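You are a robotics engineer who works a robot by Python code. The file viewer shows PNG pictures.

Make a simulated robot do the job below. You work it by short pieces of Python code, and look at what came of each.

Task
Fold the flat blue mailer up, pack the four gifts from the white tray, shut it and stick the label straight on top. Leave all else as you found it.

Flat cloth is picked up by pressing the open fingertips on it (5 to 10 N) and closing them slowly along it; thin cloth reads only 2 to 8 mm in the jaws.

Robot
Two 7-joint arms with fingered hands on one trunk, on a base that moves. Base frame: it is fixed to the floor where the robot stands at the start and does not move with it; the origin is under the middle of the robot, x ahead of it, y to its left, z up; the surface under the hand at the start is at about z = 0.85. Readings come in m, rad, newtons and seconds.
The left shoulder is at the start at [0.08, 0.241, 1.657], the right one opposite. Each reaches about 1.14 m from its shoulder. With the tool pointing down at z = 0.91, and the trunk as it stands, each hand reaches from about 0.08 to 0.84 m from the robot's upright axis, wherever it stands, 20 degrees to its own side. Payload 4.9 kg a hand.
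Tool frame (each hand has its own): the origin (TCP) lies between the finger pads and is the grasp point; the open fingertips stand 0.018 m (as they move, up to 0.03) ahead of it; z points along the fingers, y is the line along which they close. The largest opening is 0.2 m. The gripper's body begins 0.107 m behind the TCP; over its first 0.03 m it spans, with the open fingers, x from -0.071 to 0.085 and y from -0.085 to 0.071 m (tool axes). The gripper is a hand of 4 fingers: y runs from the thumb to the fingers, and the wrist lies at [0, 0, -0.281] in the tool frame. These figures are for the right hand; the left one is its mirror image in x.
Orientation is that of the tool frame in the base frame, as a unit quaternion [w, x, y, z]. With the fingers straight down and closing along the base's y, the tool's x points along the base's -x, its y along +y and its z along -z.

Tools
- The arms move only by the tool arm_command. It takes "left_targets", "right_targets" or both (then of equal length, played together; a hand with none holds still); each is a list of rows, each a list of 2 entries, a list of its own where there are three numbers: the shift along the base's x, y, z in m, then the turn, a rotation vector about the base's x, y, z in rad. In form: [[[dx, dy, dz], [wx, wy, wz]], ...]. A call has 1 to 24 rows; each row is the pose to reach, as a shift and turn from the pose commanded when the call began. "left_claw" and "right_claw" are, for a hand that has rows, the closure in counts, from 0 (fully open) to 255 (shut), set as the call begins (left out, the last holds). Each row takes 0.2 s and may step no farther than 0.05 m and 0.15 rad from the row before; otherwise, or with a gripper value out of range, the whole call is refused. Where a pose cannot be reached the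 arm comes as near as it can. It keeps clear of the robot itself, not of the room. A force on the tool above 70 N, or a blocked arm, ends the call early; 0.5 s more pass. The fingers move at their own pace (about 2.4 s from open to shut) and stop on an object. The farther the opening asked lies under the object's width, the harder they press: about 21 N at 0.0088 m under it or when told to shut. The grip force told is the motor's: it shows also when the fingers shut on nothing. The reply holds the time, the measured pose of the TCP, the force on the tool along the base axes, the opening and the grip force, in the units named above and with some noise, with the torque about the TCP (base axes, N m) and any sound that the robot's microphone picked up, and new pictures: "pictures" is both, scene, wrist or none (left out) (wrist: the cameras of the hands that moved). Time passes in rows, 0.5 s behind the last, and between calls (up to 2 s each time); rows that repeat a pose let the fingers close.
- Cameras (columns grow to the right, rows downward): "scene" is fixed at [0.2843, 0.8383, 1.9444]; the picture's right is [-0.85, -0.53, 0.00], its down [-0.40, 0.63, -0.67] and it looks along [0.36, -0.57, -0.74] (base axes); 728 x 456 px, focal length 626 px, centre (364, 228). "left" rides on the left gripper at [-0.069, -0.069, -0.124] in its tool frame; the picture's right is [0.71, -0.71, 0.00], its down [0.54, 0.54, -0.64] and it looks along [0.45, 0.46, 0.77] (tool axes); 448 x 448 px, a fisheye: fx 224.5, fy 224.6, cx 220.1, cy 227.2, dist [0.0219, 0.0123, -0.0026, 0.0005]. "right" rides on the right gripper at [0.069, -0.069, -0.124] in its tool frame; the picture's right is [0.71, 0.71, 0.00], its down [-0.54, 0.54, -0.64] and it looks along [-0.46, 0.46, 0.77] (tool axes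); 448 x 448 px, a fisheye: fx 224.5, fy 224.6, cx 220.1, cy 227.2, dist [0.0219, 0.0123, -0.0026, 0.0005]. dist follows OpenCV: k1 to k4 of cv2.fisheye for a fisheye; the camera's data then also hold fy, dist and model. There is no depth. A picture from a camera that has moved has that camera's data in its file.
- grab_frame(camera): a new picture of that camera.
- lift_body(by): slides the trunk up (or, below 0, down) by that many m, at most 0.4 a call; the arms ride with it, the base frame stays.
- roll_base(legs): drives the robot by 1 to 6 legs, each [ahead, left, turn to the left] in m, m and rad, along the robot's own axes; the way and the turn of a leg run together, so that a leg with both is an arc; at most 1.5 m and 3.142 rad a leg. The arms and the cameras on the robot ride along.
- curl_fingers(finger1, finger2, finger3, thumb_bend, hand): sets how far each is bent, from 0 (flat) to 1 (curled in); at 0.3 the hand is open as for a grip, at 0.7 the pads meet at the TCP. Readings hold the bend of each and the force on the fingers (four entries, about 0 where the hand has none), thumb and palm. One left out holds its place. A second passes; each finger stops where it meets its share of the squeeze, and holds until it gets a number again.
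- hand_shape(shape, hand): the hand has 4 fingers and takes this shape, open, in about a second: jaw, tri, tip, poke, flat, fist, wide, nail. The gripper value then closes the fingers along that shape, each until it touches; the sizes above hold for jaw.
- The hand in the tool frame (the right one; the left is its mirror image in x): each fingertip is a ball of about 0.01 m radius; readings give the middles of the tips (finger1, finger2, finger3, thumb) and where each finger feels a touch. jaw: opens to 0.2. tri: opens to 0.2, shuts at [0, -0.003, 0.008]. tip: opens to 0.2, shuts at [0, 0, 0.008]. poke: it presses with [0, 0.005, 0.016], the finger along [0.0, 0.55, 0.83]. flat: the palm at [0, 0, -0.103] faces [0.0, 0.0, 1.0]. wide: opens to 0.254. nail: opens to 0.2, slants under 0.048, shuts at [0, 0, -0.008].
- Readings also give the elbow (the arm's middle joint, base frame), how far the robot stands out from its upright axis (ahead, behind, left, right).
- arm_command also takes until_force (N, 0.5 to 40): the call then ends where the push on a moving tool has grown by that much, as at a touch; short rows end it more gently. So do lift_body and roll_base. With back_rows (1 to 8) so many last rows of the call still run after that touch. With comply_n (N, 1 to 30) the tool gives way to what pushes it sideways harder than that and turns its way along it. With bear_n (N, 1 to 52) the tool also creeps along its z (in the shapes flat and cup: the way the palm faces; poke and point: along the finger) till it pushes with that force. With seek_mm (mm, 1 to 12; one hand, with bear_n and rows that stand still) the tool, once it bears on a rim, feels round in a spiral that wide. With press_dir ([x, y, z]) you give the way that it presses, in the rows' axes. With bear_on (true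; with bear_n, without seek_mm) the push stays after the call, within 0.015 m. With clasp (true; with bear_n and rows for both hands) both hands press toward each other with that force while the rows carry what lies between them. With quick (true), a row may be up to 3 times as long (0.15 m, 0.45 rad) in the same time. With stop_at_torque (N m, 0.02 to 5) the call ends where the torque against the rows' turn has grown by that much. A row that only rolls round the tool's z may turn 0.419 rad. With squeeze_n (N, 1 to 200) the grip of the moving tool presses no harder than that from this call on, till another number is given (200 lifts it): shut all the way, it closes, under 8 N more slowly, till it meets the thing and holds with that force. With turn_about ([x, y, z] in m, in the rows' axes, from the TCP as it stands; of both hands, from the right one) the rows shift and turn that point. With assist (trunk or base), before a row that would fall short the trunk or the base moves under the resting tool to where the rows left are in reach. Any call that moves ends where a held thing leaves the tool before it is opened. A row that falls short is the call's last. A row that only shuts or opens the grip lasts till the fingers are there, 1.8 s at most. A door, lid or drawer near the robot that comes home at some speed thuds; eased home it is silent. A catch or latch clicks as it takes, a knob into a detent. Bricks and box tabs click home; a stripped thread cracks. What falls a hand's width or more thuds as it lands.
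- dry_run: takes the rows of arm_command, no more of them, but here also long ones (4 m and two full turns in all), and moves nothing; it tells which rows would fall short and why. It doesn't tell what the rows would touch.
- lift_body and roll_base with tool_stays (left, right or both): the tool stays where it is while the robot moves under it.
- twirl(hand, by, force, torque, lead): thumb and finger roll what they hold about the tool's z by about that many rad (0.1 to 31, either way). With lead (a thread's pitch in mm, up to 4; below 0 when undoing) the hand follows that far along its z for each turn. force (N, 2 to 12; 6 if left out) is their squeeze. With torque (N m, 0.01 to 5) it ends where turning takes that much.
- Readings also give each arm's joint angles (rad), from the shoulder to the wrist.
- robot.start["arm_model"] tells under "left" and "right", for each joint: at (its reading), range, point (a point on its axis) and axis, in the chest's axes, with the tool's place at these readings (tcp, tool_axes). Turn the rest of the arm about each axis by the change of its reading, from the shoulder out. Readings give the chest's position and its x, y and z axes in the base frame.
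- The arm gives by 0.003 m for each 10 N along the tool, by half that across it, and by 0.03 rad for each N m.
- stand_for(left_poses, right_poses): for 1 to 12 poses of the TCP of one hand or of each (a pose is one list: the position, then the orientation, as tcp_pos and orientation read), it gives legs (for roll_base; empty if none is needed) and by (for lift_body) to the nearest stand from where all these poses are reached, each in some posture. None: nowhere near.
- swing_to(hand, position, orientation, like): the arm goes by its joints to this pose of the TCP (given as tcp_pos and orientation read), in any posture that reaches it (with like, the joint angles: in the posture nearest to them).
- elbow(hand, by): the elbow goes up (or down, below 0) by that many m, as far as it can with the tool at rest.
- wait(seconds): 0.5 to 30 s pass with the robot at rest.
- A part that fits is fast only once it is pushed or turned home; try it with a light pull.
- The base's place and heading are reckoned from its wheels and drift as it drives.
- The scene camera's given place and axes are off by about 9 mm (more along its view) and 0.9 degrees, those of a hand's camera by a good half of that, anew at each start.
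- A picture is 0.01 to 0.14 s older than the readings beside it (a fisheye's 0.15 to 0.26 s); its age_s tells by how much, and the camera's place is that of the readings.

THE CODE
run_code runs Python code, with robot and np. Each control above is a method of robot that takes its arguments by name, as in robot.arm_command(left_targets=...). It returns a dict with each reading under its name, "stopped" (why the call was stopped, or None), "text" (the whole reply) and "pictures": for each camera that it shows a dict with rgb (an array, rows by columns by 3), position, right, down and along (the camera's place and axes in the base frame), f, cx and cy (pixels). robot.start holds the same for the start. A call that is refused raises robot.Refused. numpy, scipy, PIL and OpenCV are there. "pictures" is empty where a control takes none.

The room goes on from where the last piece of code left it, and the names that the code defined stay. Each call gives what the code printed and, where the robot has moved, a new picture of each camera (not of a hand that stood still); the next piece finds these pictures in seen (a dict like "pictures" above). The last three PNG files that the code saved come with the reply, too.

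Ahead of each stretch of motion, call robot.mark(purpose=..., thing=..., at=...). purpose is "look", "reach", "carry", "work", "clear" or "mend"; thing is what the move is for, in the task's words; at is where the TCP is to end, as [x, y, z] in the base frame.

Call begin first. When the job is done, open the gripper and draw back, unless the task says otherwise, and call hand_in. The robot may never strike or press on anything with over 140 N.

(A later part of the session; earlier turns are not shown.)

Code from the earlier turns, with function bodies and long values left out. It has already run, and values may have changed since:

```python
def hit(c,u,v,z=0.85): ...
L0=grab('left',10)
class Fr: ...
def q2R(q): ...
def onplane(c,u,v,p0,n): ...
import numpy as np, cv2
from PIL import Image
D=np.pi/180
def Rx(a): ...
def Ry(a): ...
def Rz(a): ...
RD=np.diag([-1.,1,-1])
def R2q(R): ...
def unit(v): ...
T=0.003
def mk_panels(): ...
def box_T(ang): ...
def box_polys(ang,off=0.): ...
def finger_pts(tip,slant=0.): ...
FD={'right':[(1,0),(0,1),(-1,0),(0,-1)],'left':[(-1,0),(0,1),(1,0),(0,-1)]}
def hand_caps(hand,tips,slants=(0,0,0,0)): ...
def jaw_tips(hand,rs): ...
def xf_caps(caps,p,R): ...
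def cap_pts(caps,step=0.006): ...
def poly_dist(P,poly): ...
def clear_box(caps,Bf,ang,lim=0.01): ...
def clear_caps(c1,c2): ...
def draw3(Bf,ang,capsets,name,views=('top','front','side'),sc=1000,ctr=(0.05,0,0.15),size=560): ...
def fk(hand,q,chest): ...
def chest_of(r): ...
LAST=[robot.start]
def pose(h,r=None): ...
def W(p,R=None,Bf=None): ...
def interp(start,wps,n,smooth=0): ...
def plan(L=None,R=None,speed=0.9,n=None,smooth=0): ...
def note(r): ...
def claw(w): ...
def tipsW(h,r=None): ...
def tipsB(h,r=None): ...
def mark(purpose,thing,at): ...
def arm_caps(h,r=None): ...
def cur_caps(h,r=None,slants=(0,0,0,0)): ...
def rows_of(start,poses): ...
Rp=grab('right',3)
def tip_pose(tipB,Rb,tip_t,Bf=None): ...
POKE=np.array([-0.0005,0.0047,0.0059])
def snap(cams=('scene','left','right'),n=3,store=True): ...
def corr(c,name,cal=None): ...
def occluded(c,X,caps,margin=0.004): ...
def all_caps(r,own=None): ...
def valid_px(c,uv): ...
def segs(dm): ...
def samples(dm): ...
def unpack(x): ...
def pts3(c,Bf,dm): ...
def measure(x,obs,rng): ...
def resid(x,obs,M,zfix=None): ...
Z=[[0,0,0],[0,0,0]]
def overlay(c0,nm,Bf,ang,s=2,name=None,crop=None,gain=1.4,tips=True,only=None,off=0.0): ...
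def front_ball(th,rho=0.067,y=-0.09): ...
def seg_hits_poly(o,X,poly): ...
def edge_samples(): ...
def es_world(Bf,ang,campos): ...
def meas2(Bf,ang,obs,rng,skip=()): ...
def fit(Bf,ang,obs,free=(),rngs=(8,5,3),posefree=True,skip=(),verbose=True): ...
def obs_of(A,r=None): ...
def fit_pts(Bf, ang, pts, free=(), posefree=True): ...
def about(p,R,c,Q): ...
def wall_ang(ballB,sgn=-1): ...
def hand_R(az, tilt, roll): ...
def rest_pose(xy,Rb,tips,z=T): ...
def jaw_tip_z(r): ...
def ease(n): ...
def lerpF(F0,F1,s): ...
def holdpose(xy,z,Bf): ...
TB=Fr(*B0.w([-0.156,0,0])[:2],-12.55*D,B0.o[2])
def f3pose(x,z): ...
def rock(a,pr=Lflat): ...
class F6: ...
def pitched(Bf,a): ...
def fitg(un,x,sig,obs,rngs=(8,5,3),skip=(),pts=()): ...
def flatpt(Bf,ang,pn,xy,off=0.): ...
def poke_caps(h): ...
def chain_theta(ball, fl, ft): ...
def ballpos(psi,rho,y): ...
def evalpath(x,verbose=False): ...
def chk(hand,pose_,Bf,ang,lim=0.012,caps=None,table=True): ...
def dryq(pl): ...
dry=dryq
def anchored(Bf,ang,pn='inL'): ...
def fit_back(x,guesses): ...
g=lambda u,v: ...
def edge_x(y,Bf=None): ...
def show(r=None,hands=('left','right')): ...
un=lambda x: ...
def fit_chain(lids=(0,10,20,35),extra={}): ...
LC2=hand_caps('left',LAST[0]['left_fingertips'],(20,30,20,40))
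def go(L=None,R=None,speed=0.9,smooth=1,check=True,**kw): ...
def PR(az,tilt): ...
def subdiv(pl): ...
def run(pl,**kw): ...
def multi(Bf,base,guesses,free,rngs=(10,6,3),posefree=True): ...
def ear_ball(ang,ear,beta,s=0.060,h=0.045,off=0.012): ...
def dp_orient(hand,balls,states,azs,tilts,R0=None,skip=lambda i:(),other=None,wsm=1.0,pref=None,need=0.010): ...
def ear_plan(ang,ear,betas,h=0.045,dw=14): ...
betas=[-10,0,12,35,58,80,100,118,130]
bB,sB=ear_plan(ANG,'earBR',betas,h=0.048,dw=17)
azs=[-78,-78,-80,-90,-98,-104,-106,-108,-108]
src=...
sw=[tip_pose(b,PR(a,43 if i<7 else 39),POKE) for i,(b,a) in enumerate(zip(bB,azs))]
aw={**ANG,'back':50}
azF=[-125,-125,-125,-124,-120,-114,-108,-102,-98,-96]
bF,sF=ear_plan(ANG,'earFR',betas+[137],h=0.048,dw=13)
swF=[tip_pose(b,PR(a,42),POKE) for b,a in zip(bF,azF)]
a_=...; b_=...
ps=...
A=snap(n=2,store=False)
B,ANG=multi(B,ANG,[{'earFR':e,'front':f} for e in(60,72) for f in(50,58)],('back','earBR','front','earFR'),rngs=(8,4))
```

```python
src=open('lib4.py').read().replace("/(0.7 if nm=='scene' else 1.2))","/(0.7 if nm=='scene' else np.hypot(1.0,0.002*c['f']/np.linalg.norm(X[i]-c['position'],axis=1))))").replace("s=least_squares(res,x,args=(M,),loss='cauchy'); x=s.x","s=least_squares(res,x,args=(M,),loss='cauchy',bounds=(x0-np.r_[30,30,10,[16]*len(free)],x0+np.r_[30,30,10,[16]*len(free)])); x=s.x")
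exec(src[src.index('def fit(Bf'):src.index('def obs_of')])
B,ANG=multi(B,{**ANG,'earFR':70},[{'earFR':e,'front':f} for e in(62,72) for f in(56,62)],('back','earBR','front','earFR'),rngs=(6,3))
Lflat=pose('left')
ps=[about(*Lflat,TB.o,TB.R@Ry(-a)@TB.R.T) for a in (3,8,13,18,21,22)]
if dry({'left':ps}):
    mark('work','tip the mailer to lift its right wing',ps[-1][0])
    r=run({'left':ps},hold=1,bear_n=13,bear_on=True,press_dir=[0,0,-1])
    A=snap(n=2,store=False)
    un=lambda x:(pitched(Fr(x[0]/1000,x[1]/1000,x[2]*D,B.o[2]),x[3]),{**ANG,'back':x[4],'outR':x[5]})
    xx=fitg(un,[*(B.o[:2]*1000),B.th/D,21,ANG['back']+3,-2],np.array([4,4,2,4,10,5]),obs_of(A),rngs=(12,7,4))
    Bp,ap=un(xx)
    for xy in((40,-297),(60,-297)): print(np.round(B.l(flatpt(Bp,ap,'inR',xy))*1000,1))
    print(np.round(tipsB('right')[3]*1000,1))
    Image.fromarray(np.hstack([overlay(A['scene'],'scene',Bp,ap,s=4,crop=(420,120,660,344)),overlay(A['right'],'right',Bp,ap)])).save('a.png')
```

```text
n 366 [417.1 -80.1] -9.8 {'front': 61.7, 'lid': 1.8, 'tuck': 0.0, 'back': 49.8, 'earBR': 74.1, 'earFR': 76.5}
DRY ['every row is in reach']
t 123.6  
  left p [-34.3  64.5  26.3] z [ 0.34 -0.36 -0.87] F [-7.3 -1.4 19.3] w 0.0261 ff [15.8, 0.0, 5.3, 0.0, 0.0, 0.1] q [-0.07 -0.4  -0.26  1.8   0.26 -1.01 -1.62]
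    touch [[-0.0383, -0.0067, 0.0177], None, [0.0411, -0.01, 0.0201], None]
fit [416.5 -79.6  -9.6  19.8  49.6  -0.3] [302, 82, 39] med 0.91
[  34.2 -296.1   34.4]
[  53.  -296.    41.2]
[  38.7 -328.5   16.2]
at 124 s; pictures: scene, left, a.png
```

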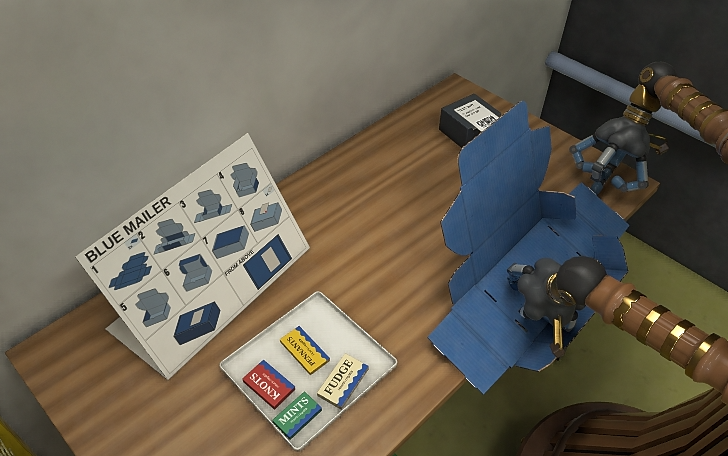

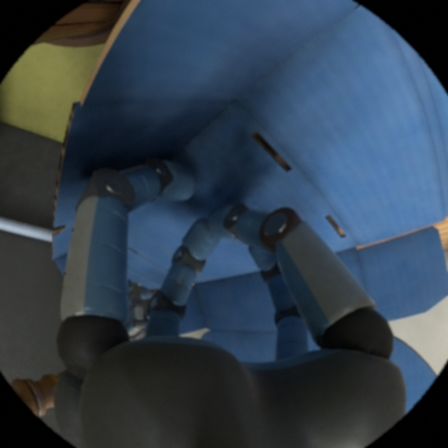

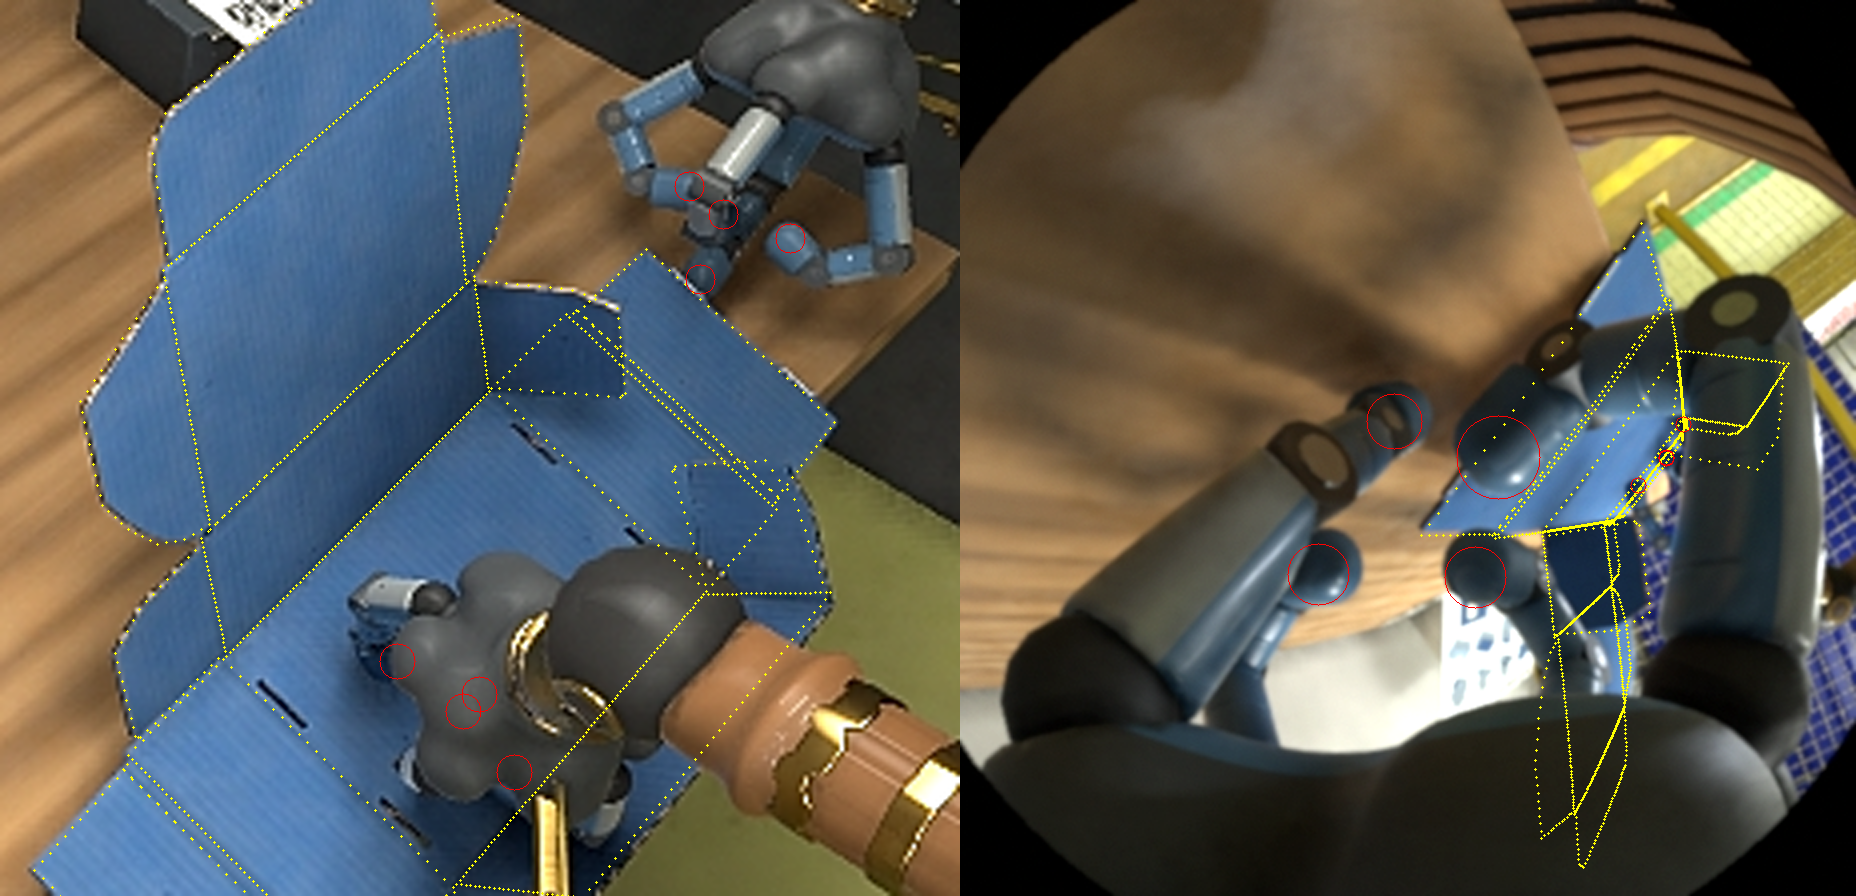

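```python
def tipT(h,i=3): return np.array(LAST[0][h+'_fingertips'][i])
print(tipT('right'))
PKR=tipT('right'); Rw=PR(-90,33)
ps=[tip_pose(p_,Rw,PKR) for p_ in([0.043,-0.31,0.0165],[0.044,-0.294,0.016],[0.044,-0.285,0.016])]
print([chk('right',q,Bp,ap,table=False) for q in ps])
mark('reach','right wing of the mailer',ps[-1][0]); r=run({'right':ps})
p,R=pose('left')
ps=[about(p,R,TB.o,TB.R@Ry(a)@TB.R.T) for a in (3,8,13,18,21,22)]
mark('work','fold the right side wall up',ps[-1][0])
r=run({'left':ps},hold=1,bear_n=26,bear_on=True,press_dir=[0,0,-1]); show(r,('right',))
def wing_ball(al,rho,x,s=-1,off=0.012):
    t=al*D; return np.array([x,s*(0.131+rho*np.cos(t)+off*np.sin(t)),0.0015+rho*np.sin(t)-off*np.cos(t)])
als=(14,22,33,45,58,70,81,91,99,104,106)
arc=[tip_pose(wing_ball(a,0.152,0.044-0.034*min(1,i/7)),PR(-90,33+4*min(1,i/5)),POKE) for i,a in enumerate(als)]
for a,q in zip(als,arc): print(a,chk('right',q,B,{**ANG,'outR':a-2,'topR':2,'inR':2,'earBR':100,'earFR':100},lim=0.008),end=' ')
print(clear_caps(xf_caps(LC2,*pose('left')),xf_caps(poke_caps('right'),*arc[-1]))); dry({'right':arc})
```

```text
[-0.0002 -0.0007  0.0079]
[{'inR': (6.6, 14)}, {'inR': (1.0, 14)}, {'inR': (-2.6, 13)}]
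t 124.6  
  right p [  43.4 -289.1   23.5] z [-0.    0.54 -0.84] F [-0.6 -0.6 -0.9] w 0.0 ff [0.0, 0.0, 0.0, 0.1, 0.1, 0.0] q [-0.38 -0.13  0.98  1.5   0.62 -1.68 -2.02]
t 126.4  
  left p [-22.7  66.5  19.8] z [-0.01 -0.34 -0.94] F [-1.4 -0.9 25.2] w 0.0289 ff [19.3, 0.0, 6.8, 0.0, 0.1, 0.1] q [-0.05 -0.17 -0.3   1.65  0.3  -1.44 -1.43]
    touch [[-0.0417, -0.0052, 0.0174], None, [0.0442, -0.0002, 0.0188], None]
t 126.4  
  right p [  43.  -289.9   21.6] z [-0.01  0.55 -0.84] F [-0.1  0.1 -0.9] w 0.0 ff [0.0, 0.0, 0.1, 0.0, 0.4, 0.1] q [-0.38 -0.13  0.98  1.5   0.63 -1.68 -2.02]
    touch [None, None, None, [0.0, -0.002, -0.0122]]
14 {'inR': (-2.6, 14)} 22 {'inR': (-0.7, 14)} 33 {'inR': (-0.7, 14)} 45 {'inR': (-0.7, 14)} 58 {'inR': (-0.7, 14)} 70 {'inR': (-0.7, 14)} 81 {'inR': (-0.7, 14)} 91 {'inR': (-0.7, 14)} 99 {'inR': (-0.7, 14)} 104 {'inR': (-0.7, 14)} 106 {'inR': (-0.7, 14)} (np.float64(127.3), 7, 5)
DRY ['every row is in reach']
at 126 s; pictures: scene, right, left
```

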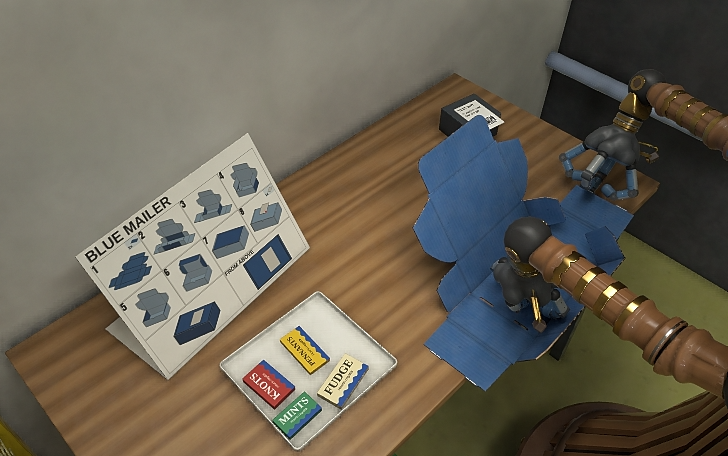

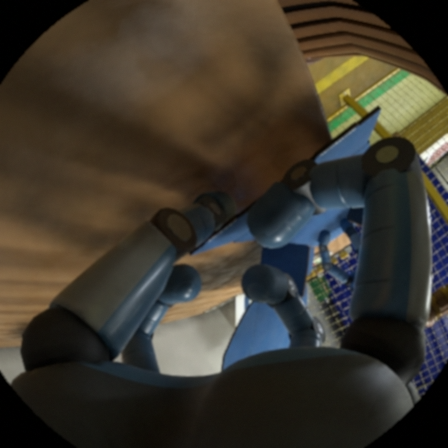

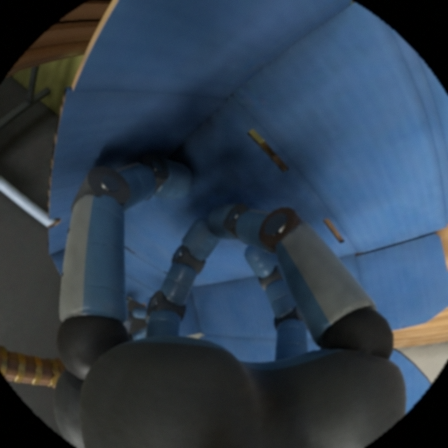

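```python
POKE=np.array([0,0.001,0.0075])
arc=[tip_pose(wing_ball(a,0.151,0.044-0.034*min(1,i/7)),PR(-90,33+4*min(1,i/5)),POKE) for i,a in enumerate(als)]
mark('work','fold the right side wall up',arc[-1][0])
r=run({'right':arc},hold=1)
A=snap(n=2,store=False); b_,a_=multi(B,{**ANG,'topR':3,'inR':3},[{'outR':o,'earBR':e,'earFR':e} for o in(92,100) for e in(95,115)],('back','front','outR','inR','earBR','earFR'),rngs=(8,4))
Image.fromarray(np.hstack([overlay(A['scene'],'scene',b_,a_,s=4,crop=(420,120,660,344)),overlay(A['right'],'right',b_,a_)])).save('a.png')
```

```text
t 129.1  
  right p [  11.6 -104.6  155.8] z [ 0.   0.6 -0.8] F [ 0.2 -1.5 -0.8] w 0.0 ff [0.0, 0.0, 0.0, 0.0, 1.3, 0.1] q [-0.35 -0.36  0.5   2.01  0.81 -1.62 -1.44]
    touch [None, None, None, [0.0013, 0.0006, 0.0188]]
n 417 [417.  -79.4] -9.8 {'front': 59.4, 'lid': 1.8, 'tuck': 0.0, 'back': 51.4, 'earBR': 98.1, 'earFR': 107.5, 'topR': 3.0, 'inR': 10.7, 'outR': 100.7}
at 129 s; pictures: scene, right, a.png
```

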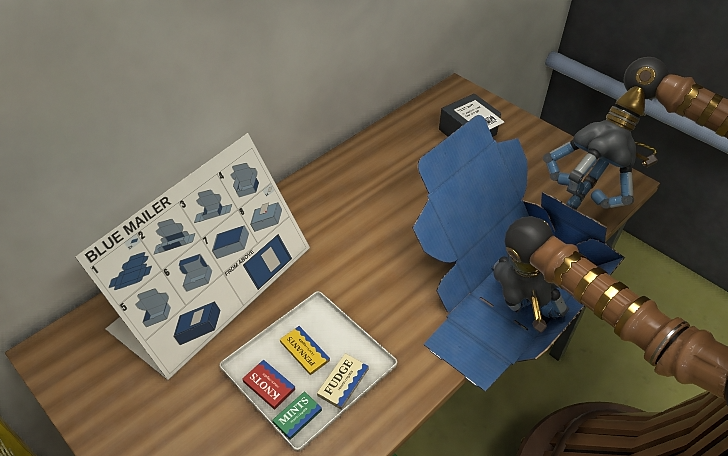

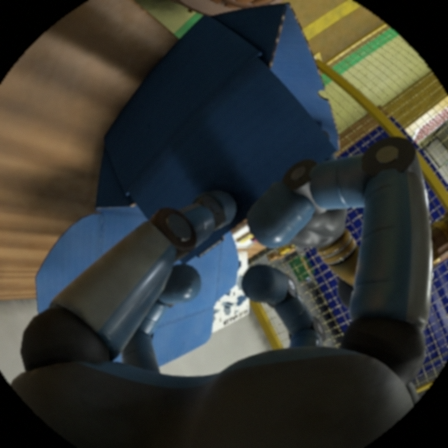

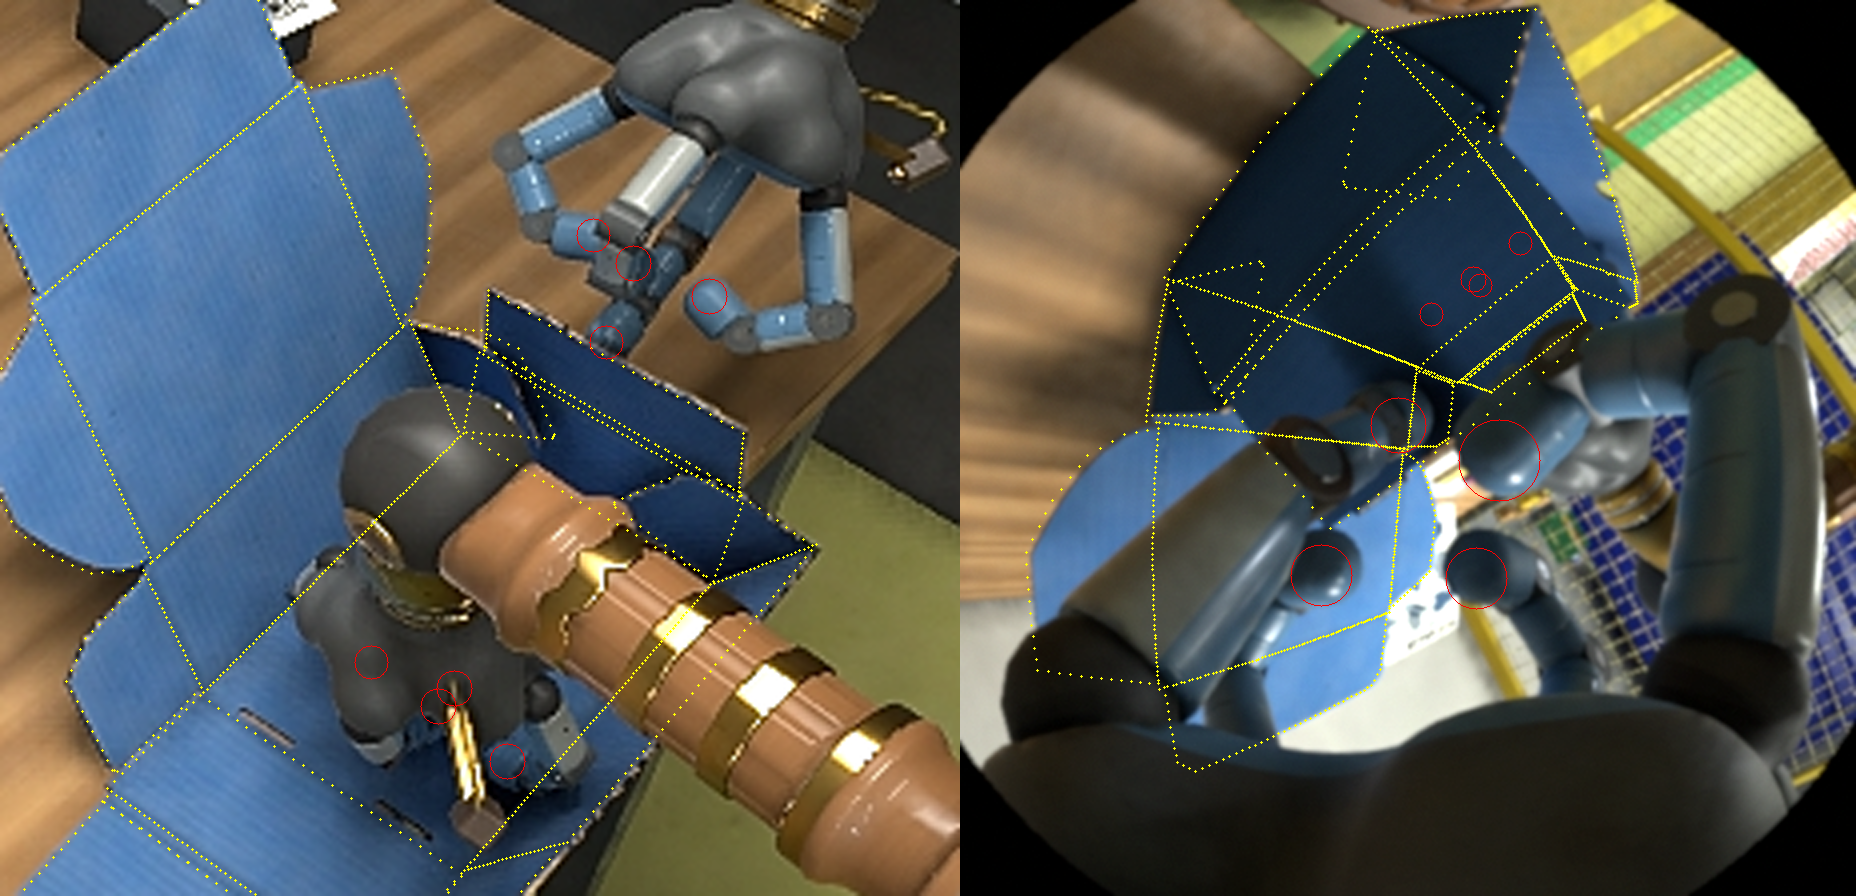

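```python
B,ANG=b_,a_
for i in range(2):
    r=note(robot.wait(seconds=3)); print(r['t'],r['right_finger forces'],r['right_force'],r.get('right_mean force'),np.round(tipsB('right')[3]*1000,1))
A=snap(n=2,store=False); b_,a_=multi(B,ANG,[{}],('back','front','outR','inR','earBR','earFR'),rngs=(5,3))
```

```text
132.1 [0.0, 0.0, 0.1, 0.0, 1.3, 0.1] [0.1, -0.6, 0.8] [-0.03, -1.02, 0.68] [  11.5 -102.2  148.5]
135.1 [0.1, 0.1, 0.0, 0.0, 1.1, 0.0] [-0.6, -1.6, 0.2] [-0.2, -0.89, 0.18] [  11.7 -101.   149.5]
n 427 [416.9 -79.5] -9.9 {'front': 59.6, 'lid': 1.8, 'tuck': 0.0, 'back': 51.4, 'earBR': 96.8, 'earFR': 107.7, 'topR': 3.0, 'inR': 12.3, 'outR': 100.2}
at 135 s; pictures: scene
```

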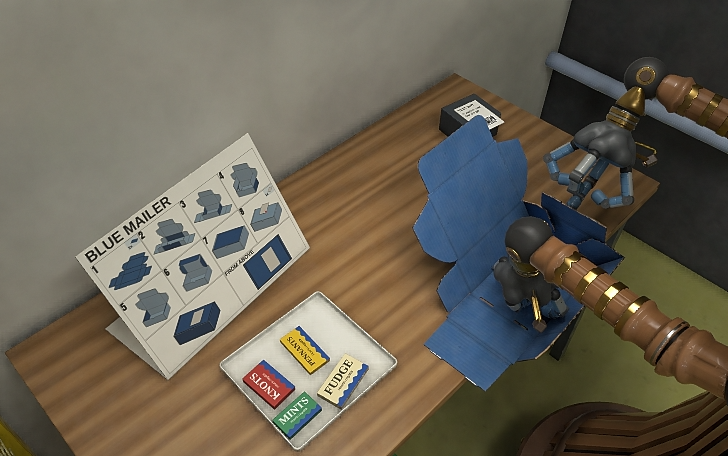

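```python
cL=corr(L0,'left'); pL0,RL0=pose('left',robot.start)
def fj(uv,fin):
    n=RL0[:,1] if fin==1 else RL0[:,0]; X=onplane(cL,*uv,pL0-n*0.009,n); q=RL0.T@(X-pL0); return np.round([-q[0] if fin==1 else -q[1],q[2]],4)
print('open',fj((74,173),1),fj((92,124),1),fj((374,173),4),fj((357,125),4))
print('r45',fj((108,181),1),fj((155,165),1))
print('shut',fj((160,216),1),fj((197,198),1),fj((288,216),4),fj((240,210),4))
cR=corr(Rp,'right'); pR0,RR0=pose('right',robot.start)
def fjr(uv,fin):
    n=RR0[:,1] if fin==1 else RR0[:,0]; sgn=-1 if fin==1 else 1; X=onplane(cR,*uv,pR0+sgn*n*0.009,n); q=RR0.T@(X-pR0); return np.round([q[0] if fin==1 else -q[1],q[2]],4)
print('poke f1',fjr((356,167),1),fjr((281,179),1),'thumb',fjr((187,240),4),fjr((219,220),4))
```

```text
open [ 0.0942 -0.0572] [ 0.1089 -0.0181] [ 0.0931 -0.0551] [ 0.108  -0.0168]
r45 [ 0.0811 -0.0484] [ 0.0666 -0.0115]
shut [ 0.0525 -0.0471] [ 0.034  -0.0116] [ 0.0503 -0.0448] [ 0.0218 -0.0122]
poke f1 [ 0.0802 -0.0488] [ 0.0507 -0.0224] thumb [ 0.0298 -0.0499] [ 0.0104 -0.0191]
at 135 s; pictures: none, as the robot has not moved
```

```python
FT_r=np.array([-0.002,0.01,0.045,0.075,0.093,0.11,0.137,0.145])
FT=np.array([[0.048,-0.045,0.022,-0.011,0.002],[0.051,-0.046,0.028,-0.012,0.008],[0.080,-0.048,0.064,-0.011,0.008],[0.091,-0.052,0.088,-0.014,0.008],[0.093,-0.054,0.099,-0.016,0.008],[0.094,-0.056,0.108,-0.017,0.008],[0.100,-0.058,0.123,-0.030,-0.008],[0.104,-0.060,0.129,-0.032,-0.0115]])
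def fing(r):
    v=[np.interp(r,FT_r,FT[:,k]) for k in range(5)]; return [(0.058,-0.110),(v[0],v[1]),(v[2],v[3]),(r,v[4])]
def jaw_caps(hand,rs):
    if np.isscalar(rs): rs=[rs]*4
    caps=hand_caps(hand,jaw_tips(hand,rs))
    for k,(d,r) in enumerate(zip(FD[hand],rs)):
        e=np.array([d[0],d[1],0.]); P=[e*a+[0,0,b] for a,b in fing(r)]
        for i in range(3): caps[4*k+i]=(P[i],P[i+1],0.0105)
    return caps
def jtips(hand,rs): c=jaw_caps(hand,rs); return np.array([c[4*k+2][1] for k in range(4)])
def all_caps(r,own=None):
    caps=[]
    for h in('left','right'):
        if r[h+'_shape']=='poke': hc=poke_caps(h)
        else: hc=jaw_caps(h,[np.dot(t[:2],d) for t,d in zip(r[h+'_fingertips'],FD[h])])
        if h==own: hc=[c for i,c in enumerate(hc) if i<16 and i%4<3]
        caps+=xf_caps(hc,*pose(h,r))
        if h!=own: caps+=[(a,b,rr+0.015) for a,b,rr in arm_caps(h,r)]
    return caps
def now_caps(h):
    r=LAST[0]
    return poke_caps(h) if r[h+'_shape']=='poke' else jaw_caps(h,[np.dot(t[:2],d) for t,d in zip(r[h+'_fingertips'],FD[h])])
def Apose(tilt,rt,ythumb,x=0.0,dz=0.0):
    Rb=hand_R(90,tilt,180); return tip_pose([x,ythumb,T+0.0115+dz],Rb,[0,-rt,0.008])
def sim_squeeze(tilt,rt,ythumb,x=0.003,ear=70):
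    q=Apose(tilt,rt,ythumb,x); print('tilt',tilt,'rt',rt,'TCP',np.round(B.l(q[0])*1000))
    for r_ in(0.145,0.135,0.125,0.115,0.105,0.097,0.093):
        caps=xf_caps(jaw_caps('left',[r_,rt,r_,rt]),*q); Pp,Rr,I=cap_pts(caps,0.003); Pl=B.l(Pp); out=[]
        for w,e,fi,a0 in(('back','earBL',2,45),('front','earFL',0,45)):
            m=(I//4==fi)&(I%4<3)
            for a in np.arange(100,a0-1,-1.):
                pol=box_polys({w:a,e:ear}); d=np.min([poly_dist(Pl[m],pol[n]) for n in([w,e,'dustL','lid'] if w=='back' else [w,e])],0)-Rr[m]-T/2
                if d.min()<0 and a<99 and prev>=0: break
                prev=d.min()
            k=d.argmin(); out.append((w,float(a),np.round(Pl[m][k]*1000).tolist()))
        print(' ',r_,out)
    print(chk('left',q,B,dict(front=89,back=89,earFL=ear,earBL=ear),caps=jaw_caps('left',[0.094,rt,0.094,rt]),lim=0.015))
    print(chk('left',q,B,dict(front=59,back=50,earFL=ear,earBL=ear),caps=jaw_caps('left',[0.145,rt,0.145,rt]),lim=0.015))
sim_squeeze(45,0.02,0.126); sim_squeeze(42,0.03,0.132)
```

```text
tilt 45 rt 0.02 TCP [  3. 118.  34.]
  0.145 [('back', 50.0, [134.0, 138.0, 55.0]), ('front', 54.0, [-128.0, 138.0, 55.0])]
  0.135 [('back', 56.0, [127.0, 136.0, 53.0]), ('front', 61.0, [-119.0, 138.0, 55.0])]
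  0.125 [('back', 63.0, [118.0, 137.0, 53.0]), ('front', 68.0, [-112.0, 137.0, 53.0])]
  0.115 [('back', 69.0, [111.0, 135.0, 52.0]), ('front', 75.0, [-105.0, 135.0, 52.0])]
  0.105 [('back', 74.0, [107.0, 134.0, 50.0]), ('front', 80.0, [-101.0, 134.0, 50.0])]
  0.097 [('back', 78.0, [103.0, 133.0, 50.0]), ('front', 89.0, [-94.0, 112.0, 29.0])]
  0.093 [('back', 85.0, [96.0, 112.0, 29.0]), ('front', 98.0, [-90.0, 112.0, 29.0])]
{'base': (1.0, 14), 'front': (-3.5, 2), 'back': (2.5, 10), 'earFL': (0.9, 2), 'earBL': (-5.0, 13), 'outL': (1.3, 14), 'dustL': (5.6, 8), 'table': (4.0, 14)}
{'base': (1.0, 14), 'front': (3.2, 1), 'back': (-0.3, 10), 'lid': (7.2, 10), 'earFL': (3.2, 1), 'earBL': (-0.3, 10), 'outL': (1.3, 14), 'dustL': (1.3, 9), 'table': (4.0, 14)}
tilt 42 rt 0.03 TCP [  3. 115.  41.]
  0.145 [('back', 45.0, [140.0, 130.0, 57.0]), ('front', 61.0, [-124.0, 138.0, 66.0])]
  0.135 [('back', 45.0, [128.0, 131.0, 58.0]), ('front', 68.0, [-115.0, 138.0, 66.0])]
  0.125 [('back', 69.0, [115.0, 137.0, 65.0]), ('front', 74.0, [-109.0, 137.0, 65.0])]
  0.115 [('back', 74.0, [109.0, 136.0, 63.0]), ('front', 79.0, [-103.0, 136.0, 63.0])]
  0.105 [('back', 45.0, [102.0, 140.0, 68.0]), ('front', 83.0, [-99.0, 134.0, 62.0])]
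  0.097 [('back', 45.0, [99.0, 142.0, 70.0]), ('front', 89.0, [-94.0, 110.0, 35.0])]
  0.093 [('back', 45.0, [98.0, 141.0, 69.0]), ('front', 97.0, [-90.0, 110.0, 35.0])]
{'base': (1.0, 14), 'front': (-3.6, 2), 'back': (2.4, 10), 'earFL': (0.6, 1), 'earBL': (-4.8, 14), 'outL': (1.0, 14), 'dustL': (-4.4, 8), 'table': (4.0, 14)}
{'base': (1.0, 14), 'front': (-2.0, 1), 'back': (-5.9, 10), 'lid': (1.1, 10), 'earFL': (-2.0, 1), 'earBL': (-5.2, 10), 'outL': (1.0, 14), 'dustL': (-5.0, 9), 'table': (4.0, 14)}
at 135 s; pictures: none, as the robot has not moved
```

```python
ps=[tip_pose(wing_ball(a,0.151,0.010),PR(-90,37),POKE) for a in(100,88,75,62,52,46)]+[tip_pose(p_,PR(-90,36),POKE) for p_ in([0.01,-0.268,0.108],[0.01,-0.272,0.14],[0.008,-0.255,0.175])]
dry({'right':ps}); mark('clear','right wing of the mailer',ps[-1][0]); r=run({'right':ps})
A=snap(n=2,store=False); B,ANG=multi(B,{**ANG,'topR':1,'inR':2},[{'outR':o,'earBR':75,'earFR':77} for o in(40,48,56)],('back','front','outR','inR','earBR','earFR'),rngs=(8,4))
overlay(A['scene'],'scene',B,ANG,s=4,crop=(420,120,660,344),name='a.png');
```

```text
DRY ['every row is in reach']
t 137.3  
  right p [   4.9 -262.7  182.5] z [ 0.    0.59 -0.81] F [-0.7  0.4  0.1] w 0.0 ff [0.0, 0.0, 0.0, 0.0, 0.1, 0.0] q [-0.35 -0.32  0.87  1.98  0.88 -1.88 -1.68]
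n 434 [417.4 -79.7] -9.8 {'front': 58.8, 'lid': 1.8, 'tuck': 0.0, 'back': 51.7, 'earBR': 74.4, 'earFR': 73.0, 'topR': 1.0, 'inR': -9.0, 'outR': 58.7}
at 137 s; pictures: scene, right, a.png
```

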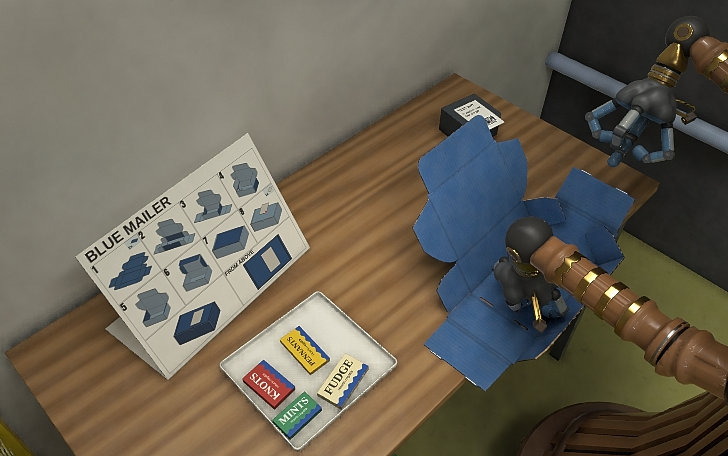

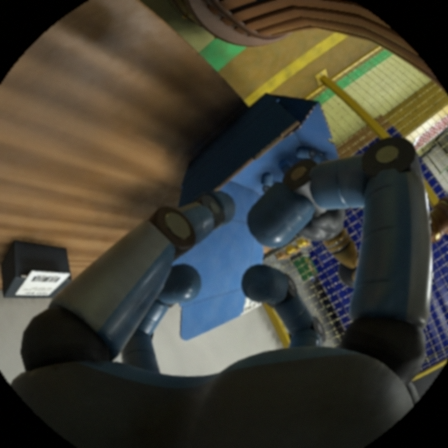

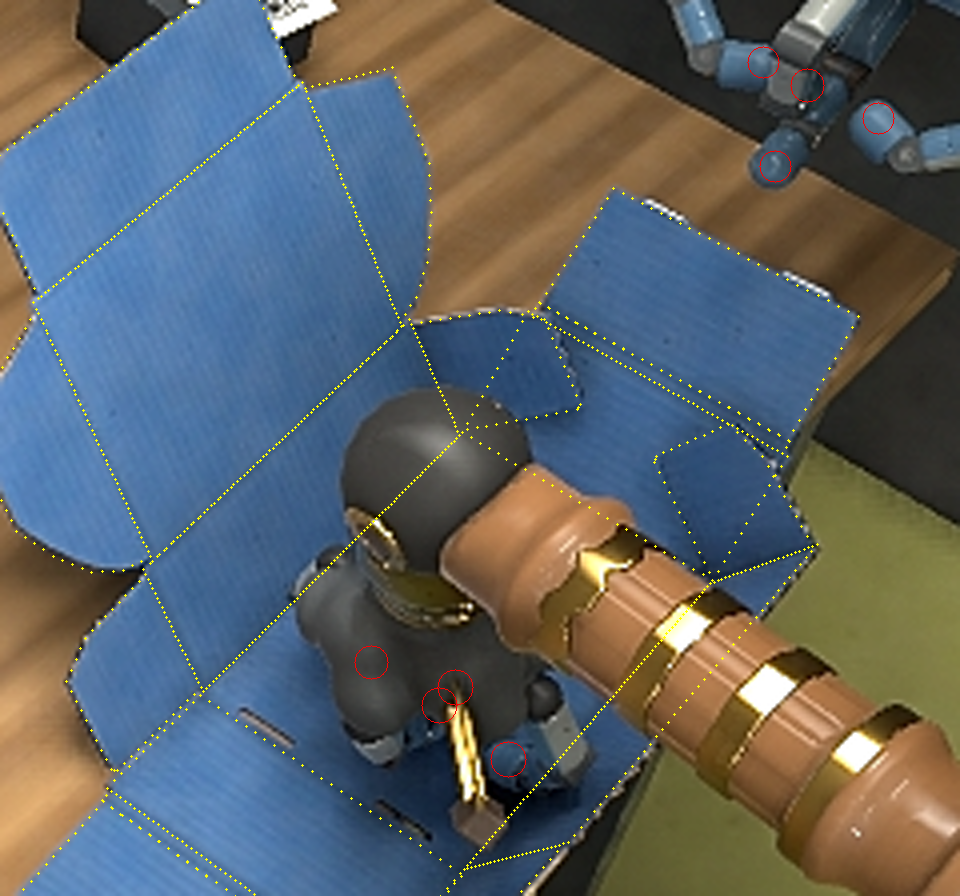

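```python
ANG.update(outR=54,topR=0,inR=0)
LC2=jaw_caps('left',[0.045,0.012,0.045,0.0])
mark('reach','base of the mailer',B.w([0,-0.05,0.022]))
r=note(robot.hand_shape(shape='jaw',hand='right'))
RR45=Rz(-45)@RD
p,R=pose('left')
Lwp=[(p+B.R@[0.005,0.01,0.03],R),W([0.0,0.19,0.06],hand_R(90,28,180)),W([0.06,0.275,0.085],PR(80,40))]
Rwp=[W([0.0,-0.19,0.215],hand_R(-90,18,-20)),W([0.0,-0.075,0.19],RR45),W([0.0,-0.05,0.15],RR45)]
pl=plan(L=Lwp,R=Rwp,smooth=1,speed=0.8); print(len(pl['left']))
for ql,qr in zip(pl['left'],pl['right']):
    print(chk('left',ql,B,ANG,caps=LC2,lim=0.008),chk('right',qr,B,ANG,caps=jaw_caps('right',0.11),lim=0.008),clear_caps(xf_caps(LC2,*ql),xf_caps(jaw_caps('right',0.11),*qr))[0])
dry(pl)
```

```text
10
{} {} 199.8
{} {} 199.6
{} {} 208.4
{} {} 216.0
{} {} 219.7
{} {} 218.7
{} {} 216.6
{} {} 215.7
{} {} 216.5
{} {} 213.7
DRY ['every row is in reach']
at 138 s; pictures: scene, right
```

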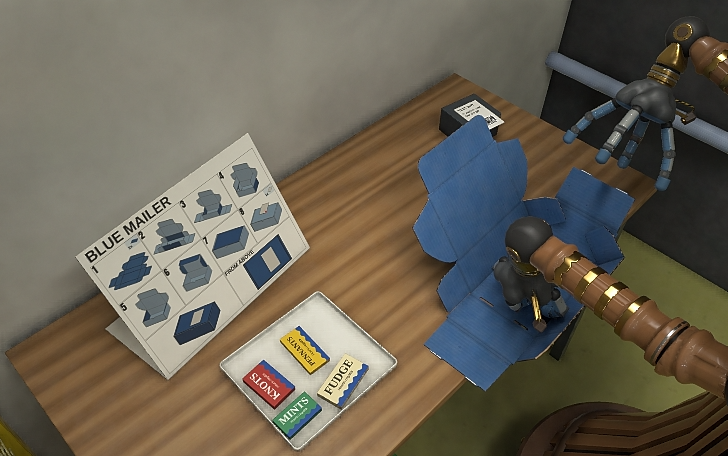

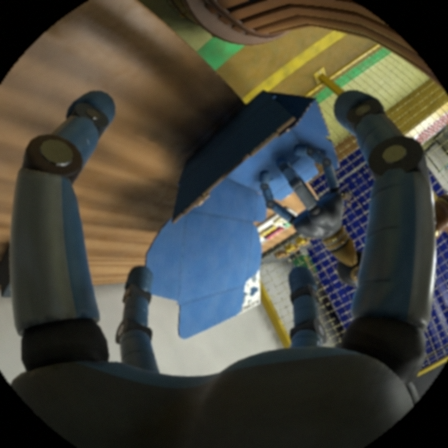

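```python
r=go(L=Lwp,R=Rwp,speed=0.8,lc=claw(0.078),rc=claw(0.06),check=False)
mark('reach','left ears of the mailer',B.w([0.137,0.2,0.03]))
r=note(robot.hand_shape(shape='poke',hand='left')); show(); print(r['right_fingertips'],r['left_fingertips'])
```

```text
t 141.5  
  left p [ 60.4 275.   72.6] z [-0.1  -0.63 -0.77] F [ 0.2  0.6 -0.1] w 0.0787 ff [0.1, 0.0, 0.1, 0.0, 0.1, 0.0] q [ 0.18  0.14  0.04  1.34  0.59 -1.84 -2.07]
  right p [  3.6 -48.5 149.2] z [ 0. -0. -1.] F [0.4 0.1 0.3] w 0.0604 ff [0.1, 0.0, 0.0, 0.0, 0.1, 0.1] q [-0.52 -0.23  0.16  2.07  0.04 -1.84 -0.23]
Traceback (most recent call last):
  File "code67", line 2, in <module>
    r=go(L=Lwp,R=Rwp,speed=0.8,lc=claw(0.078),rc=claw(0.06),check=False)
  File "code49", line 5, in go
    try: return run(pl,**kw)
                ~~~^^^^^^^^^
  File "code53", line 9, in run
    def run(pl,**kw): return _run0(subdiv(pl),**kw)
                             ~~~~~^^^^^^^^^^^^^^^^^
  File "code45", line 15, in run
    if err>0.008 and not r['stopped'] and 'bear_n' not in kw: raise RuntimeError('short by %.4f'%err)
                                                              ^^^^^^^^^^^^^^^^^^^^^^^^^^^^^^^^^^^^^^^
RuntimeError: short by 0.0124
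at 142 s; pictures: scene, right, left
```

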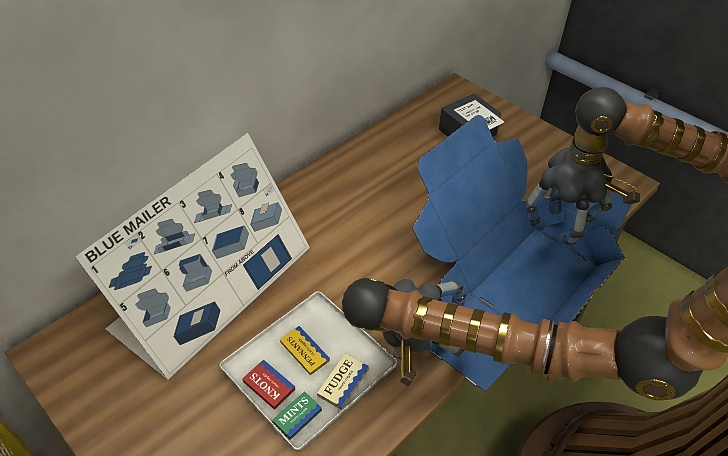

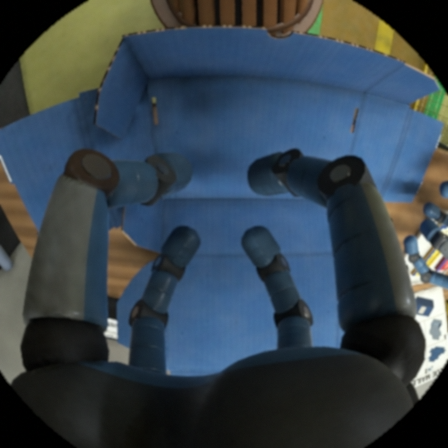

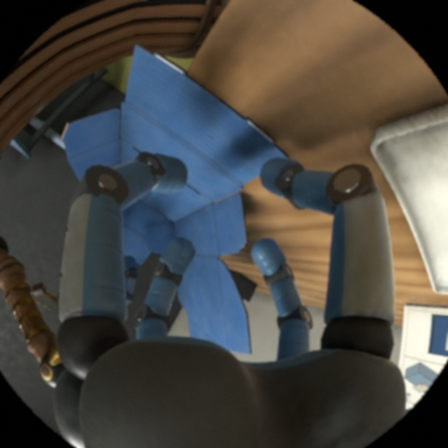

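```python
def cmdpose(h):
    p,R=pose(h); F=np.array(LAST[0].get(h+'_mean force',LAST[0][h+'_force']))
    if np.linalg.norm(F)>3.5: p=p-F*np.array([0.00025,0.00025,0.00042])
    return p,R
def run(pl,lc=None,rc=None,quiet=False,hold=0,raw=False,**kw):
    pl=subdiv(pl); pl={h:list(ps)+[ps[-1]]*hold for h,ps in pl.items()}
    n=len(list(pl.values())[0]); k=int(np.ceil(n/24)); cuts=np.round(np.linspace(0,n,k+1)).astype(int)
    for a,b in zip(cuts[:-1],cuts[1:]):
        args={}
        for h,ps in pl.items():
            rows=rows_of(pose(h),ps[a:b])
            if not raw and 'bear_n' not in kw and a==0:
                d=pose(h)[0]-cmdpose(h)[0]
                if np.linalg.norm(d)>0:
                    s0=np.linalg.norm(np.array(rows[0][0])+d)
                    rows=[[(np.array(q[0])+d*min(1,(i+1)/(1 if s0<0.049 else 3))).tolist(),q[1]] for i,q in enumerate(rows)]
            args[h+'_targets']=rows
        if lc is not None: args['left_claw']=int(round(lc))
        if rc is not None: args['right_claw']=int(round(rc))
        r=note(robot.arm_command(**args,**kw))
        if r['stopped']: break
    err=max(np.linalg.norm(pose(h)[0]-ps[-1][0]) for h,ps in pl.items())
    if not quiet or r['stopped'] or err>0.004: show(r,tuple(pl))
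    if r['stopped'] and 'until_force' not in kw: raise RuntimeError('stopped: '+r['stopped'])
    if err>0.012 and not r['stopped'] and 'bear_n' not in kw: raise RuntimeError('short by %.4f'%err)
    return r
A=snap(n=2,store=False); B,ANG=multi(B,ANG,[{}],('back','front','outR','earBR','earFR'),rngs=(6,3))
r=note(robot.hand_shape(shape='poke',hand='left')); print(r['left_fingertips'])
Lwp=[tip_pose([0.11,0.245,0.05],PR(79,42),POKE),tip_pose([0.140,0.203,0.029],PR(78,43),POKE)]
Rwp=[W([0.0,-0.05,0.032],RR45)]
pl=plan(L=Lwp,R=Rwp,smooth=1,speed=0.7)
print([chk('left',q,B,ANG,lim=0.008) for q in pl['left']],chk('right',pl['right'][-1],B,ANG,caps=jaw_caps('right',0.04)))
bt=[-10,0,12,35,58,80,100,117,128,132]
bB,sB=ear_plan(ANG,'earBL',bt,h=0.046,dw=17)
swB=[tip_pose(b,PR(a,43 if i<7 else 39),POKE) for i,(b,a) in enumerate(zip(bB,[78,78,80,90,98,104,106,108,108,108]))]
print([chk('left',q,B,s_[0],lim=0.006) for q,s_ in zip(swB,sB)], clear_caps(xf_caps(poke_caps('left'),*swB[-1]),xf_caps(jaw_caps('right',0.04),*W([0.0,-0.05,0.022],RR45))))
dry(pl); dry({'left':pl['left']+swB})
```

```text
n 483 [417.  -79.8] -9.7 {'front': 58.9, 'lid': 1.8, 'tuck': 0.0, 'back': 51.5, 'earBR': 72.3, 'earFR': 75.2, 'topR': 0.0, 'inR': 0.0, 'outR': 60.0}
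[[-0.0333, -0.0002, -0.0372], [0.0006, 0.0319, -0.035], [0.0325, -0.0001, -0.0356], [0.0006, 0.0044, 0.0059]]
[{}, {}, {'earBL': (7.1, 14)}, {}] {'base': (10.5, 2)}
[{}, {'earBL': (-2.6, 14)}, {'earBL': (-1.9, 14)}, {'earBL': (-2.2, 14)}, {'earBL': (-2.2, 14)}, {'earBL': (-1.9, 14)}, {'earBL': (-1.2, 14)}, {'earBL': (-0.6, 14)}, {'earBL': (-0.1, 14)}, {'earBL': (0.1, 14)}] (np.float64(66.4), 4, 7)
DRY ['every row is in reach']
DRY ['every row is in reach']
at 143 s; pictures: scene, left
```

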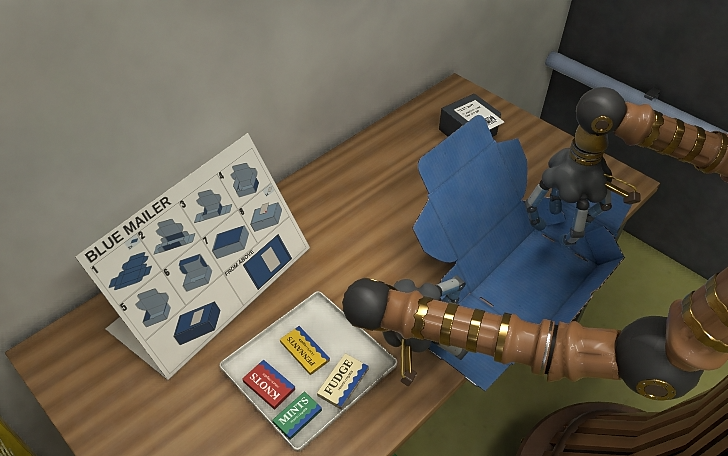

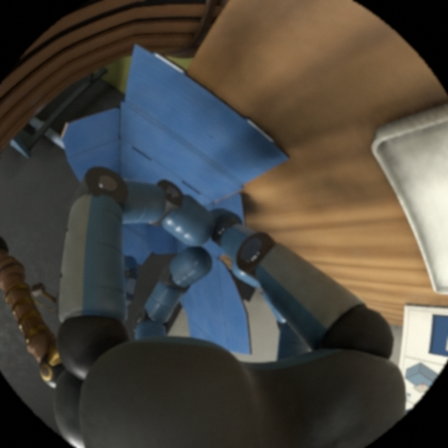

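```python
r=run(pl,quiet=True)
r=run(plan(R=[W([0.0,-0.05,0.016],RR45)],n=3),until_force=3,quiet=True)
r=note(robot.arm_command(right_targets=[Z]*2,bear_n=18,bear_on=True,press_dir=[0,0,-1])); show(r,('right',))
mark('work','fold the back left ear in',swB[-1][0])
r=run({'left':swB},hold=1)
ps=[tip_pose(ear_ball(ANG,'earBL',b,h=0.05),PR(108,40),POKE) for b in(112,88,66)]
ps+=[tip_pose(p_,PR(a,42),POKE) for p_,a in(([0.045,0.195,0.085],112),([0.0,0.215,0.088],116),([-0.045,0.226,0.082],120),([-0.09,0.228,0.068],123),([-0.128,0.222,0.048],125),([-0.135,0.202,0.032],125))]
bF,sF=ear_plan(ANG,'earFL',[-10,0,12,35,58,80,100,117,128,133],h=0.047,dw=13)
swF=[tip_pose(b,PR(-a,42),POKE) for b,a in zip(bF,azF)]
print([chk('left',q,B,{**ANG,'earBL':60},lim=0.006) for q in ps[3:]],[chk('left',q,B,{**s_[0],'earBL':70},lim=0.006) for q,s_ in zip(swF,sF)])
if dry({'left':ps+swF}):
    mark('work','fold the front left ear in',swF[-1][0]); r=run({'left':ps+swF},hold=1)
    ps=[tip_pose(ear_ball(ANG,'earFL',b,h=0.05),PR(96,42),POKE) for b in(115,90,66)]+[tip_pose(p_,PR(a,t),POKE) for p_,a,t in(([-0.04,0.205,0.088],94,43),([-0.01,0.235,0.11],91,45),([0.0,0.245,0.13],90,45))]
    mark('clear','front left ear of the mailer',ps[-1][0]); r=run({'left':ps})
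    A=snap(n=2,store=False); B,ANG=multi(B,ANG,[{'earBL':e,'earFL':e} for e in(58,66,74)],('back','front','earBL','earFL'),rngs=(8,4))
    overlay(A['scene'],'scene',B,ANG,s=4,crop=(390,130,660,400),name='a.png')
```

```text
t 146.4 stopped in row 3 (right hand): the force on the tool changed by as much as was asked; the  
  right p [ -1.  -50.6  21.1] z [ 0.  0. -1.] F [0.8 0.4 1. ] w 0.0608 ff [0.8, 0.1, 0.2, 0.1, 0.0, 0.1] q [-0.51 -0.25  0.14  1.77  0.03 -1.53 -0.24]
    touch [[0.0392, -0.0004, 0.0196], None, None, None]
t 147.0  
  right p [ -1.  -50.5  20.6] z [ 0.  0. -1.] F [-0.9 -0.3 12.7] w 0.0616 ff [6.9, 2.0, 4.5, 0.0, 3.9, 0.0] q [-0.51 -0.24  0.14  1.77  0.04 -1.52 -0.24]
    touch [[0.0388, 0.0, 0.0185], [-0.0018, 0.0378, 0.019], [-0.038, 0.0006, 0.0193], [-0.0013, -0.0417, 0.0188]]
t 150.0  
  left p [ 76.3 101.   77. ] z [ 0.2  -0.59 -0.78] F [0.1 0.2 0.5] w 0.0 ff [0.0, 0.1, 0.1, 0.1, 0.7, 0.0] q [-0.04 -0.1  -0.09  1.63  0.65 -1.36 -1.37]
    touch [None, None, None, [0.0062, -0.0012, 0.0188]]
[{}, {}, {}, {}, {}, {}] [{}, {'earFL': (-2.7, 14)}, {'earFL': (-2.3, 14)}, {'earFL': (-2.6, 14)}, {'earFL': (-2.4, 14)}, {'earFL': (-1.9, 14)}, {'earFL': (-1.2, 14)}, {'earFL': (-0.4, 14)}, {'earFL': (0.2, 14)}, {'earFL': (0.4, 14)}]
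DRY ['every row is in reach']
t 155.3  
  left p [-68.  103.1  74.6] z [ 0.07 -0.67 -0.74] F [-0.5 -0.5  0.5] w 0.0 ff [0.0, 0.0, 0.1, 0.0, 0.8, 0.0] q [-0.07 -0.33  0.    1.79  0.74 -1.49 -1.65]
    touch [None, None, None, [-0.0064, -0.0012, 0.0195]]
t 157.2  
  left p [ -1.7 251.7 135.5] z [-0.   -0.71 -0.71] F [-0.1 -0.2  0.5] w 0.0 ff [0.0, 0.0, 0.0, 0.1, 0.0, 0.1] q [-0.   -0.06  0.27  1.68  0.76 -1.91 -1.86]
n 369 [417.1 -80.3] -9.7 {'front': 65.3, 'lid': 1.8, 'tuck': 0.0, 'back': 50.1, 'earBR': 72.3, 'earFR': 75.2, 'topR': 0.0, 'inR': 0.0, 'outR': 60.0, 'earBL': 65.4, 'earFL': 70.1}
at 157 s; pictures: scene, right, left, a.png
```

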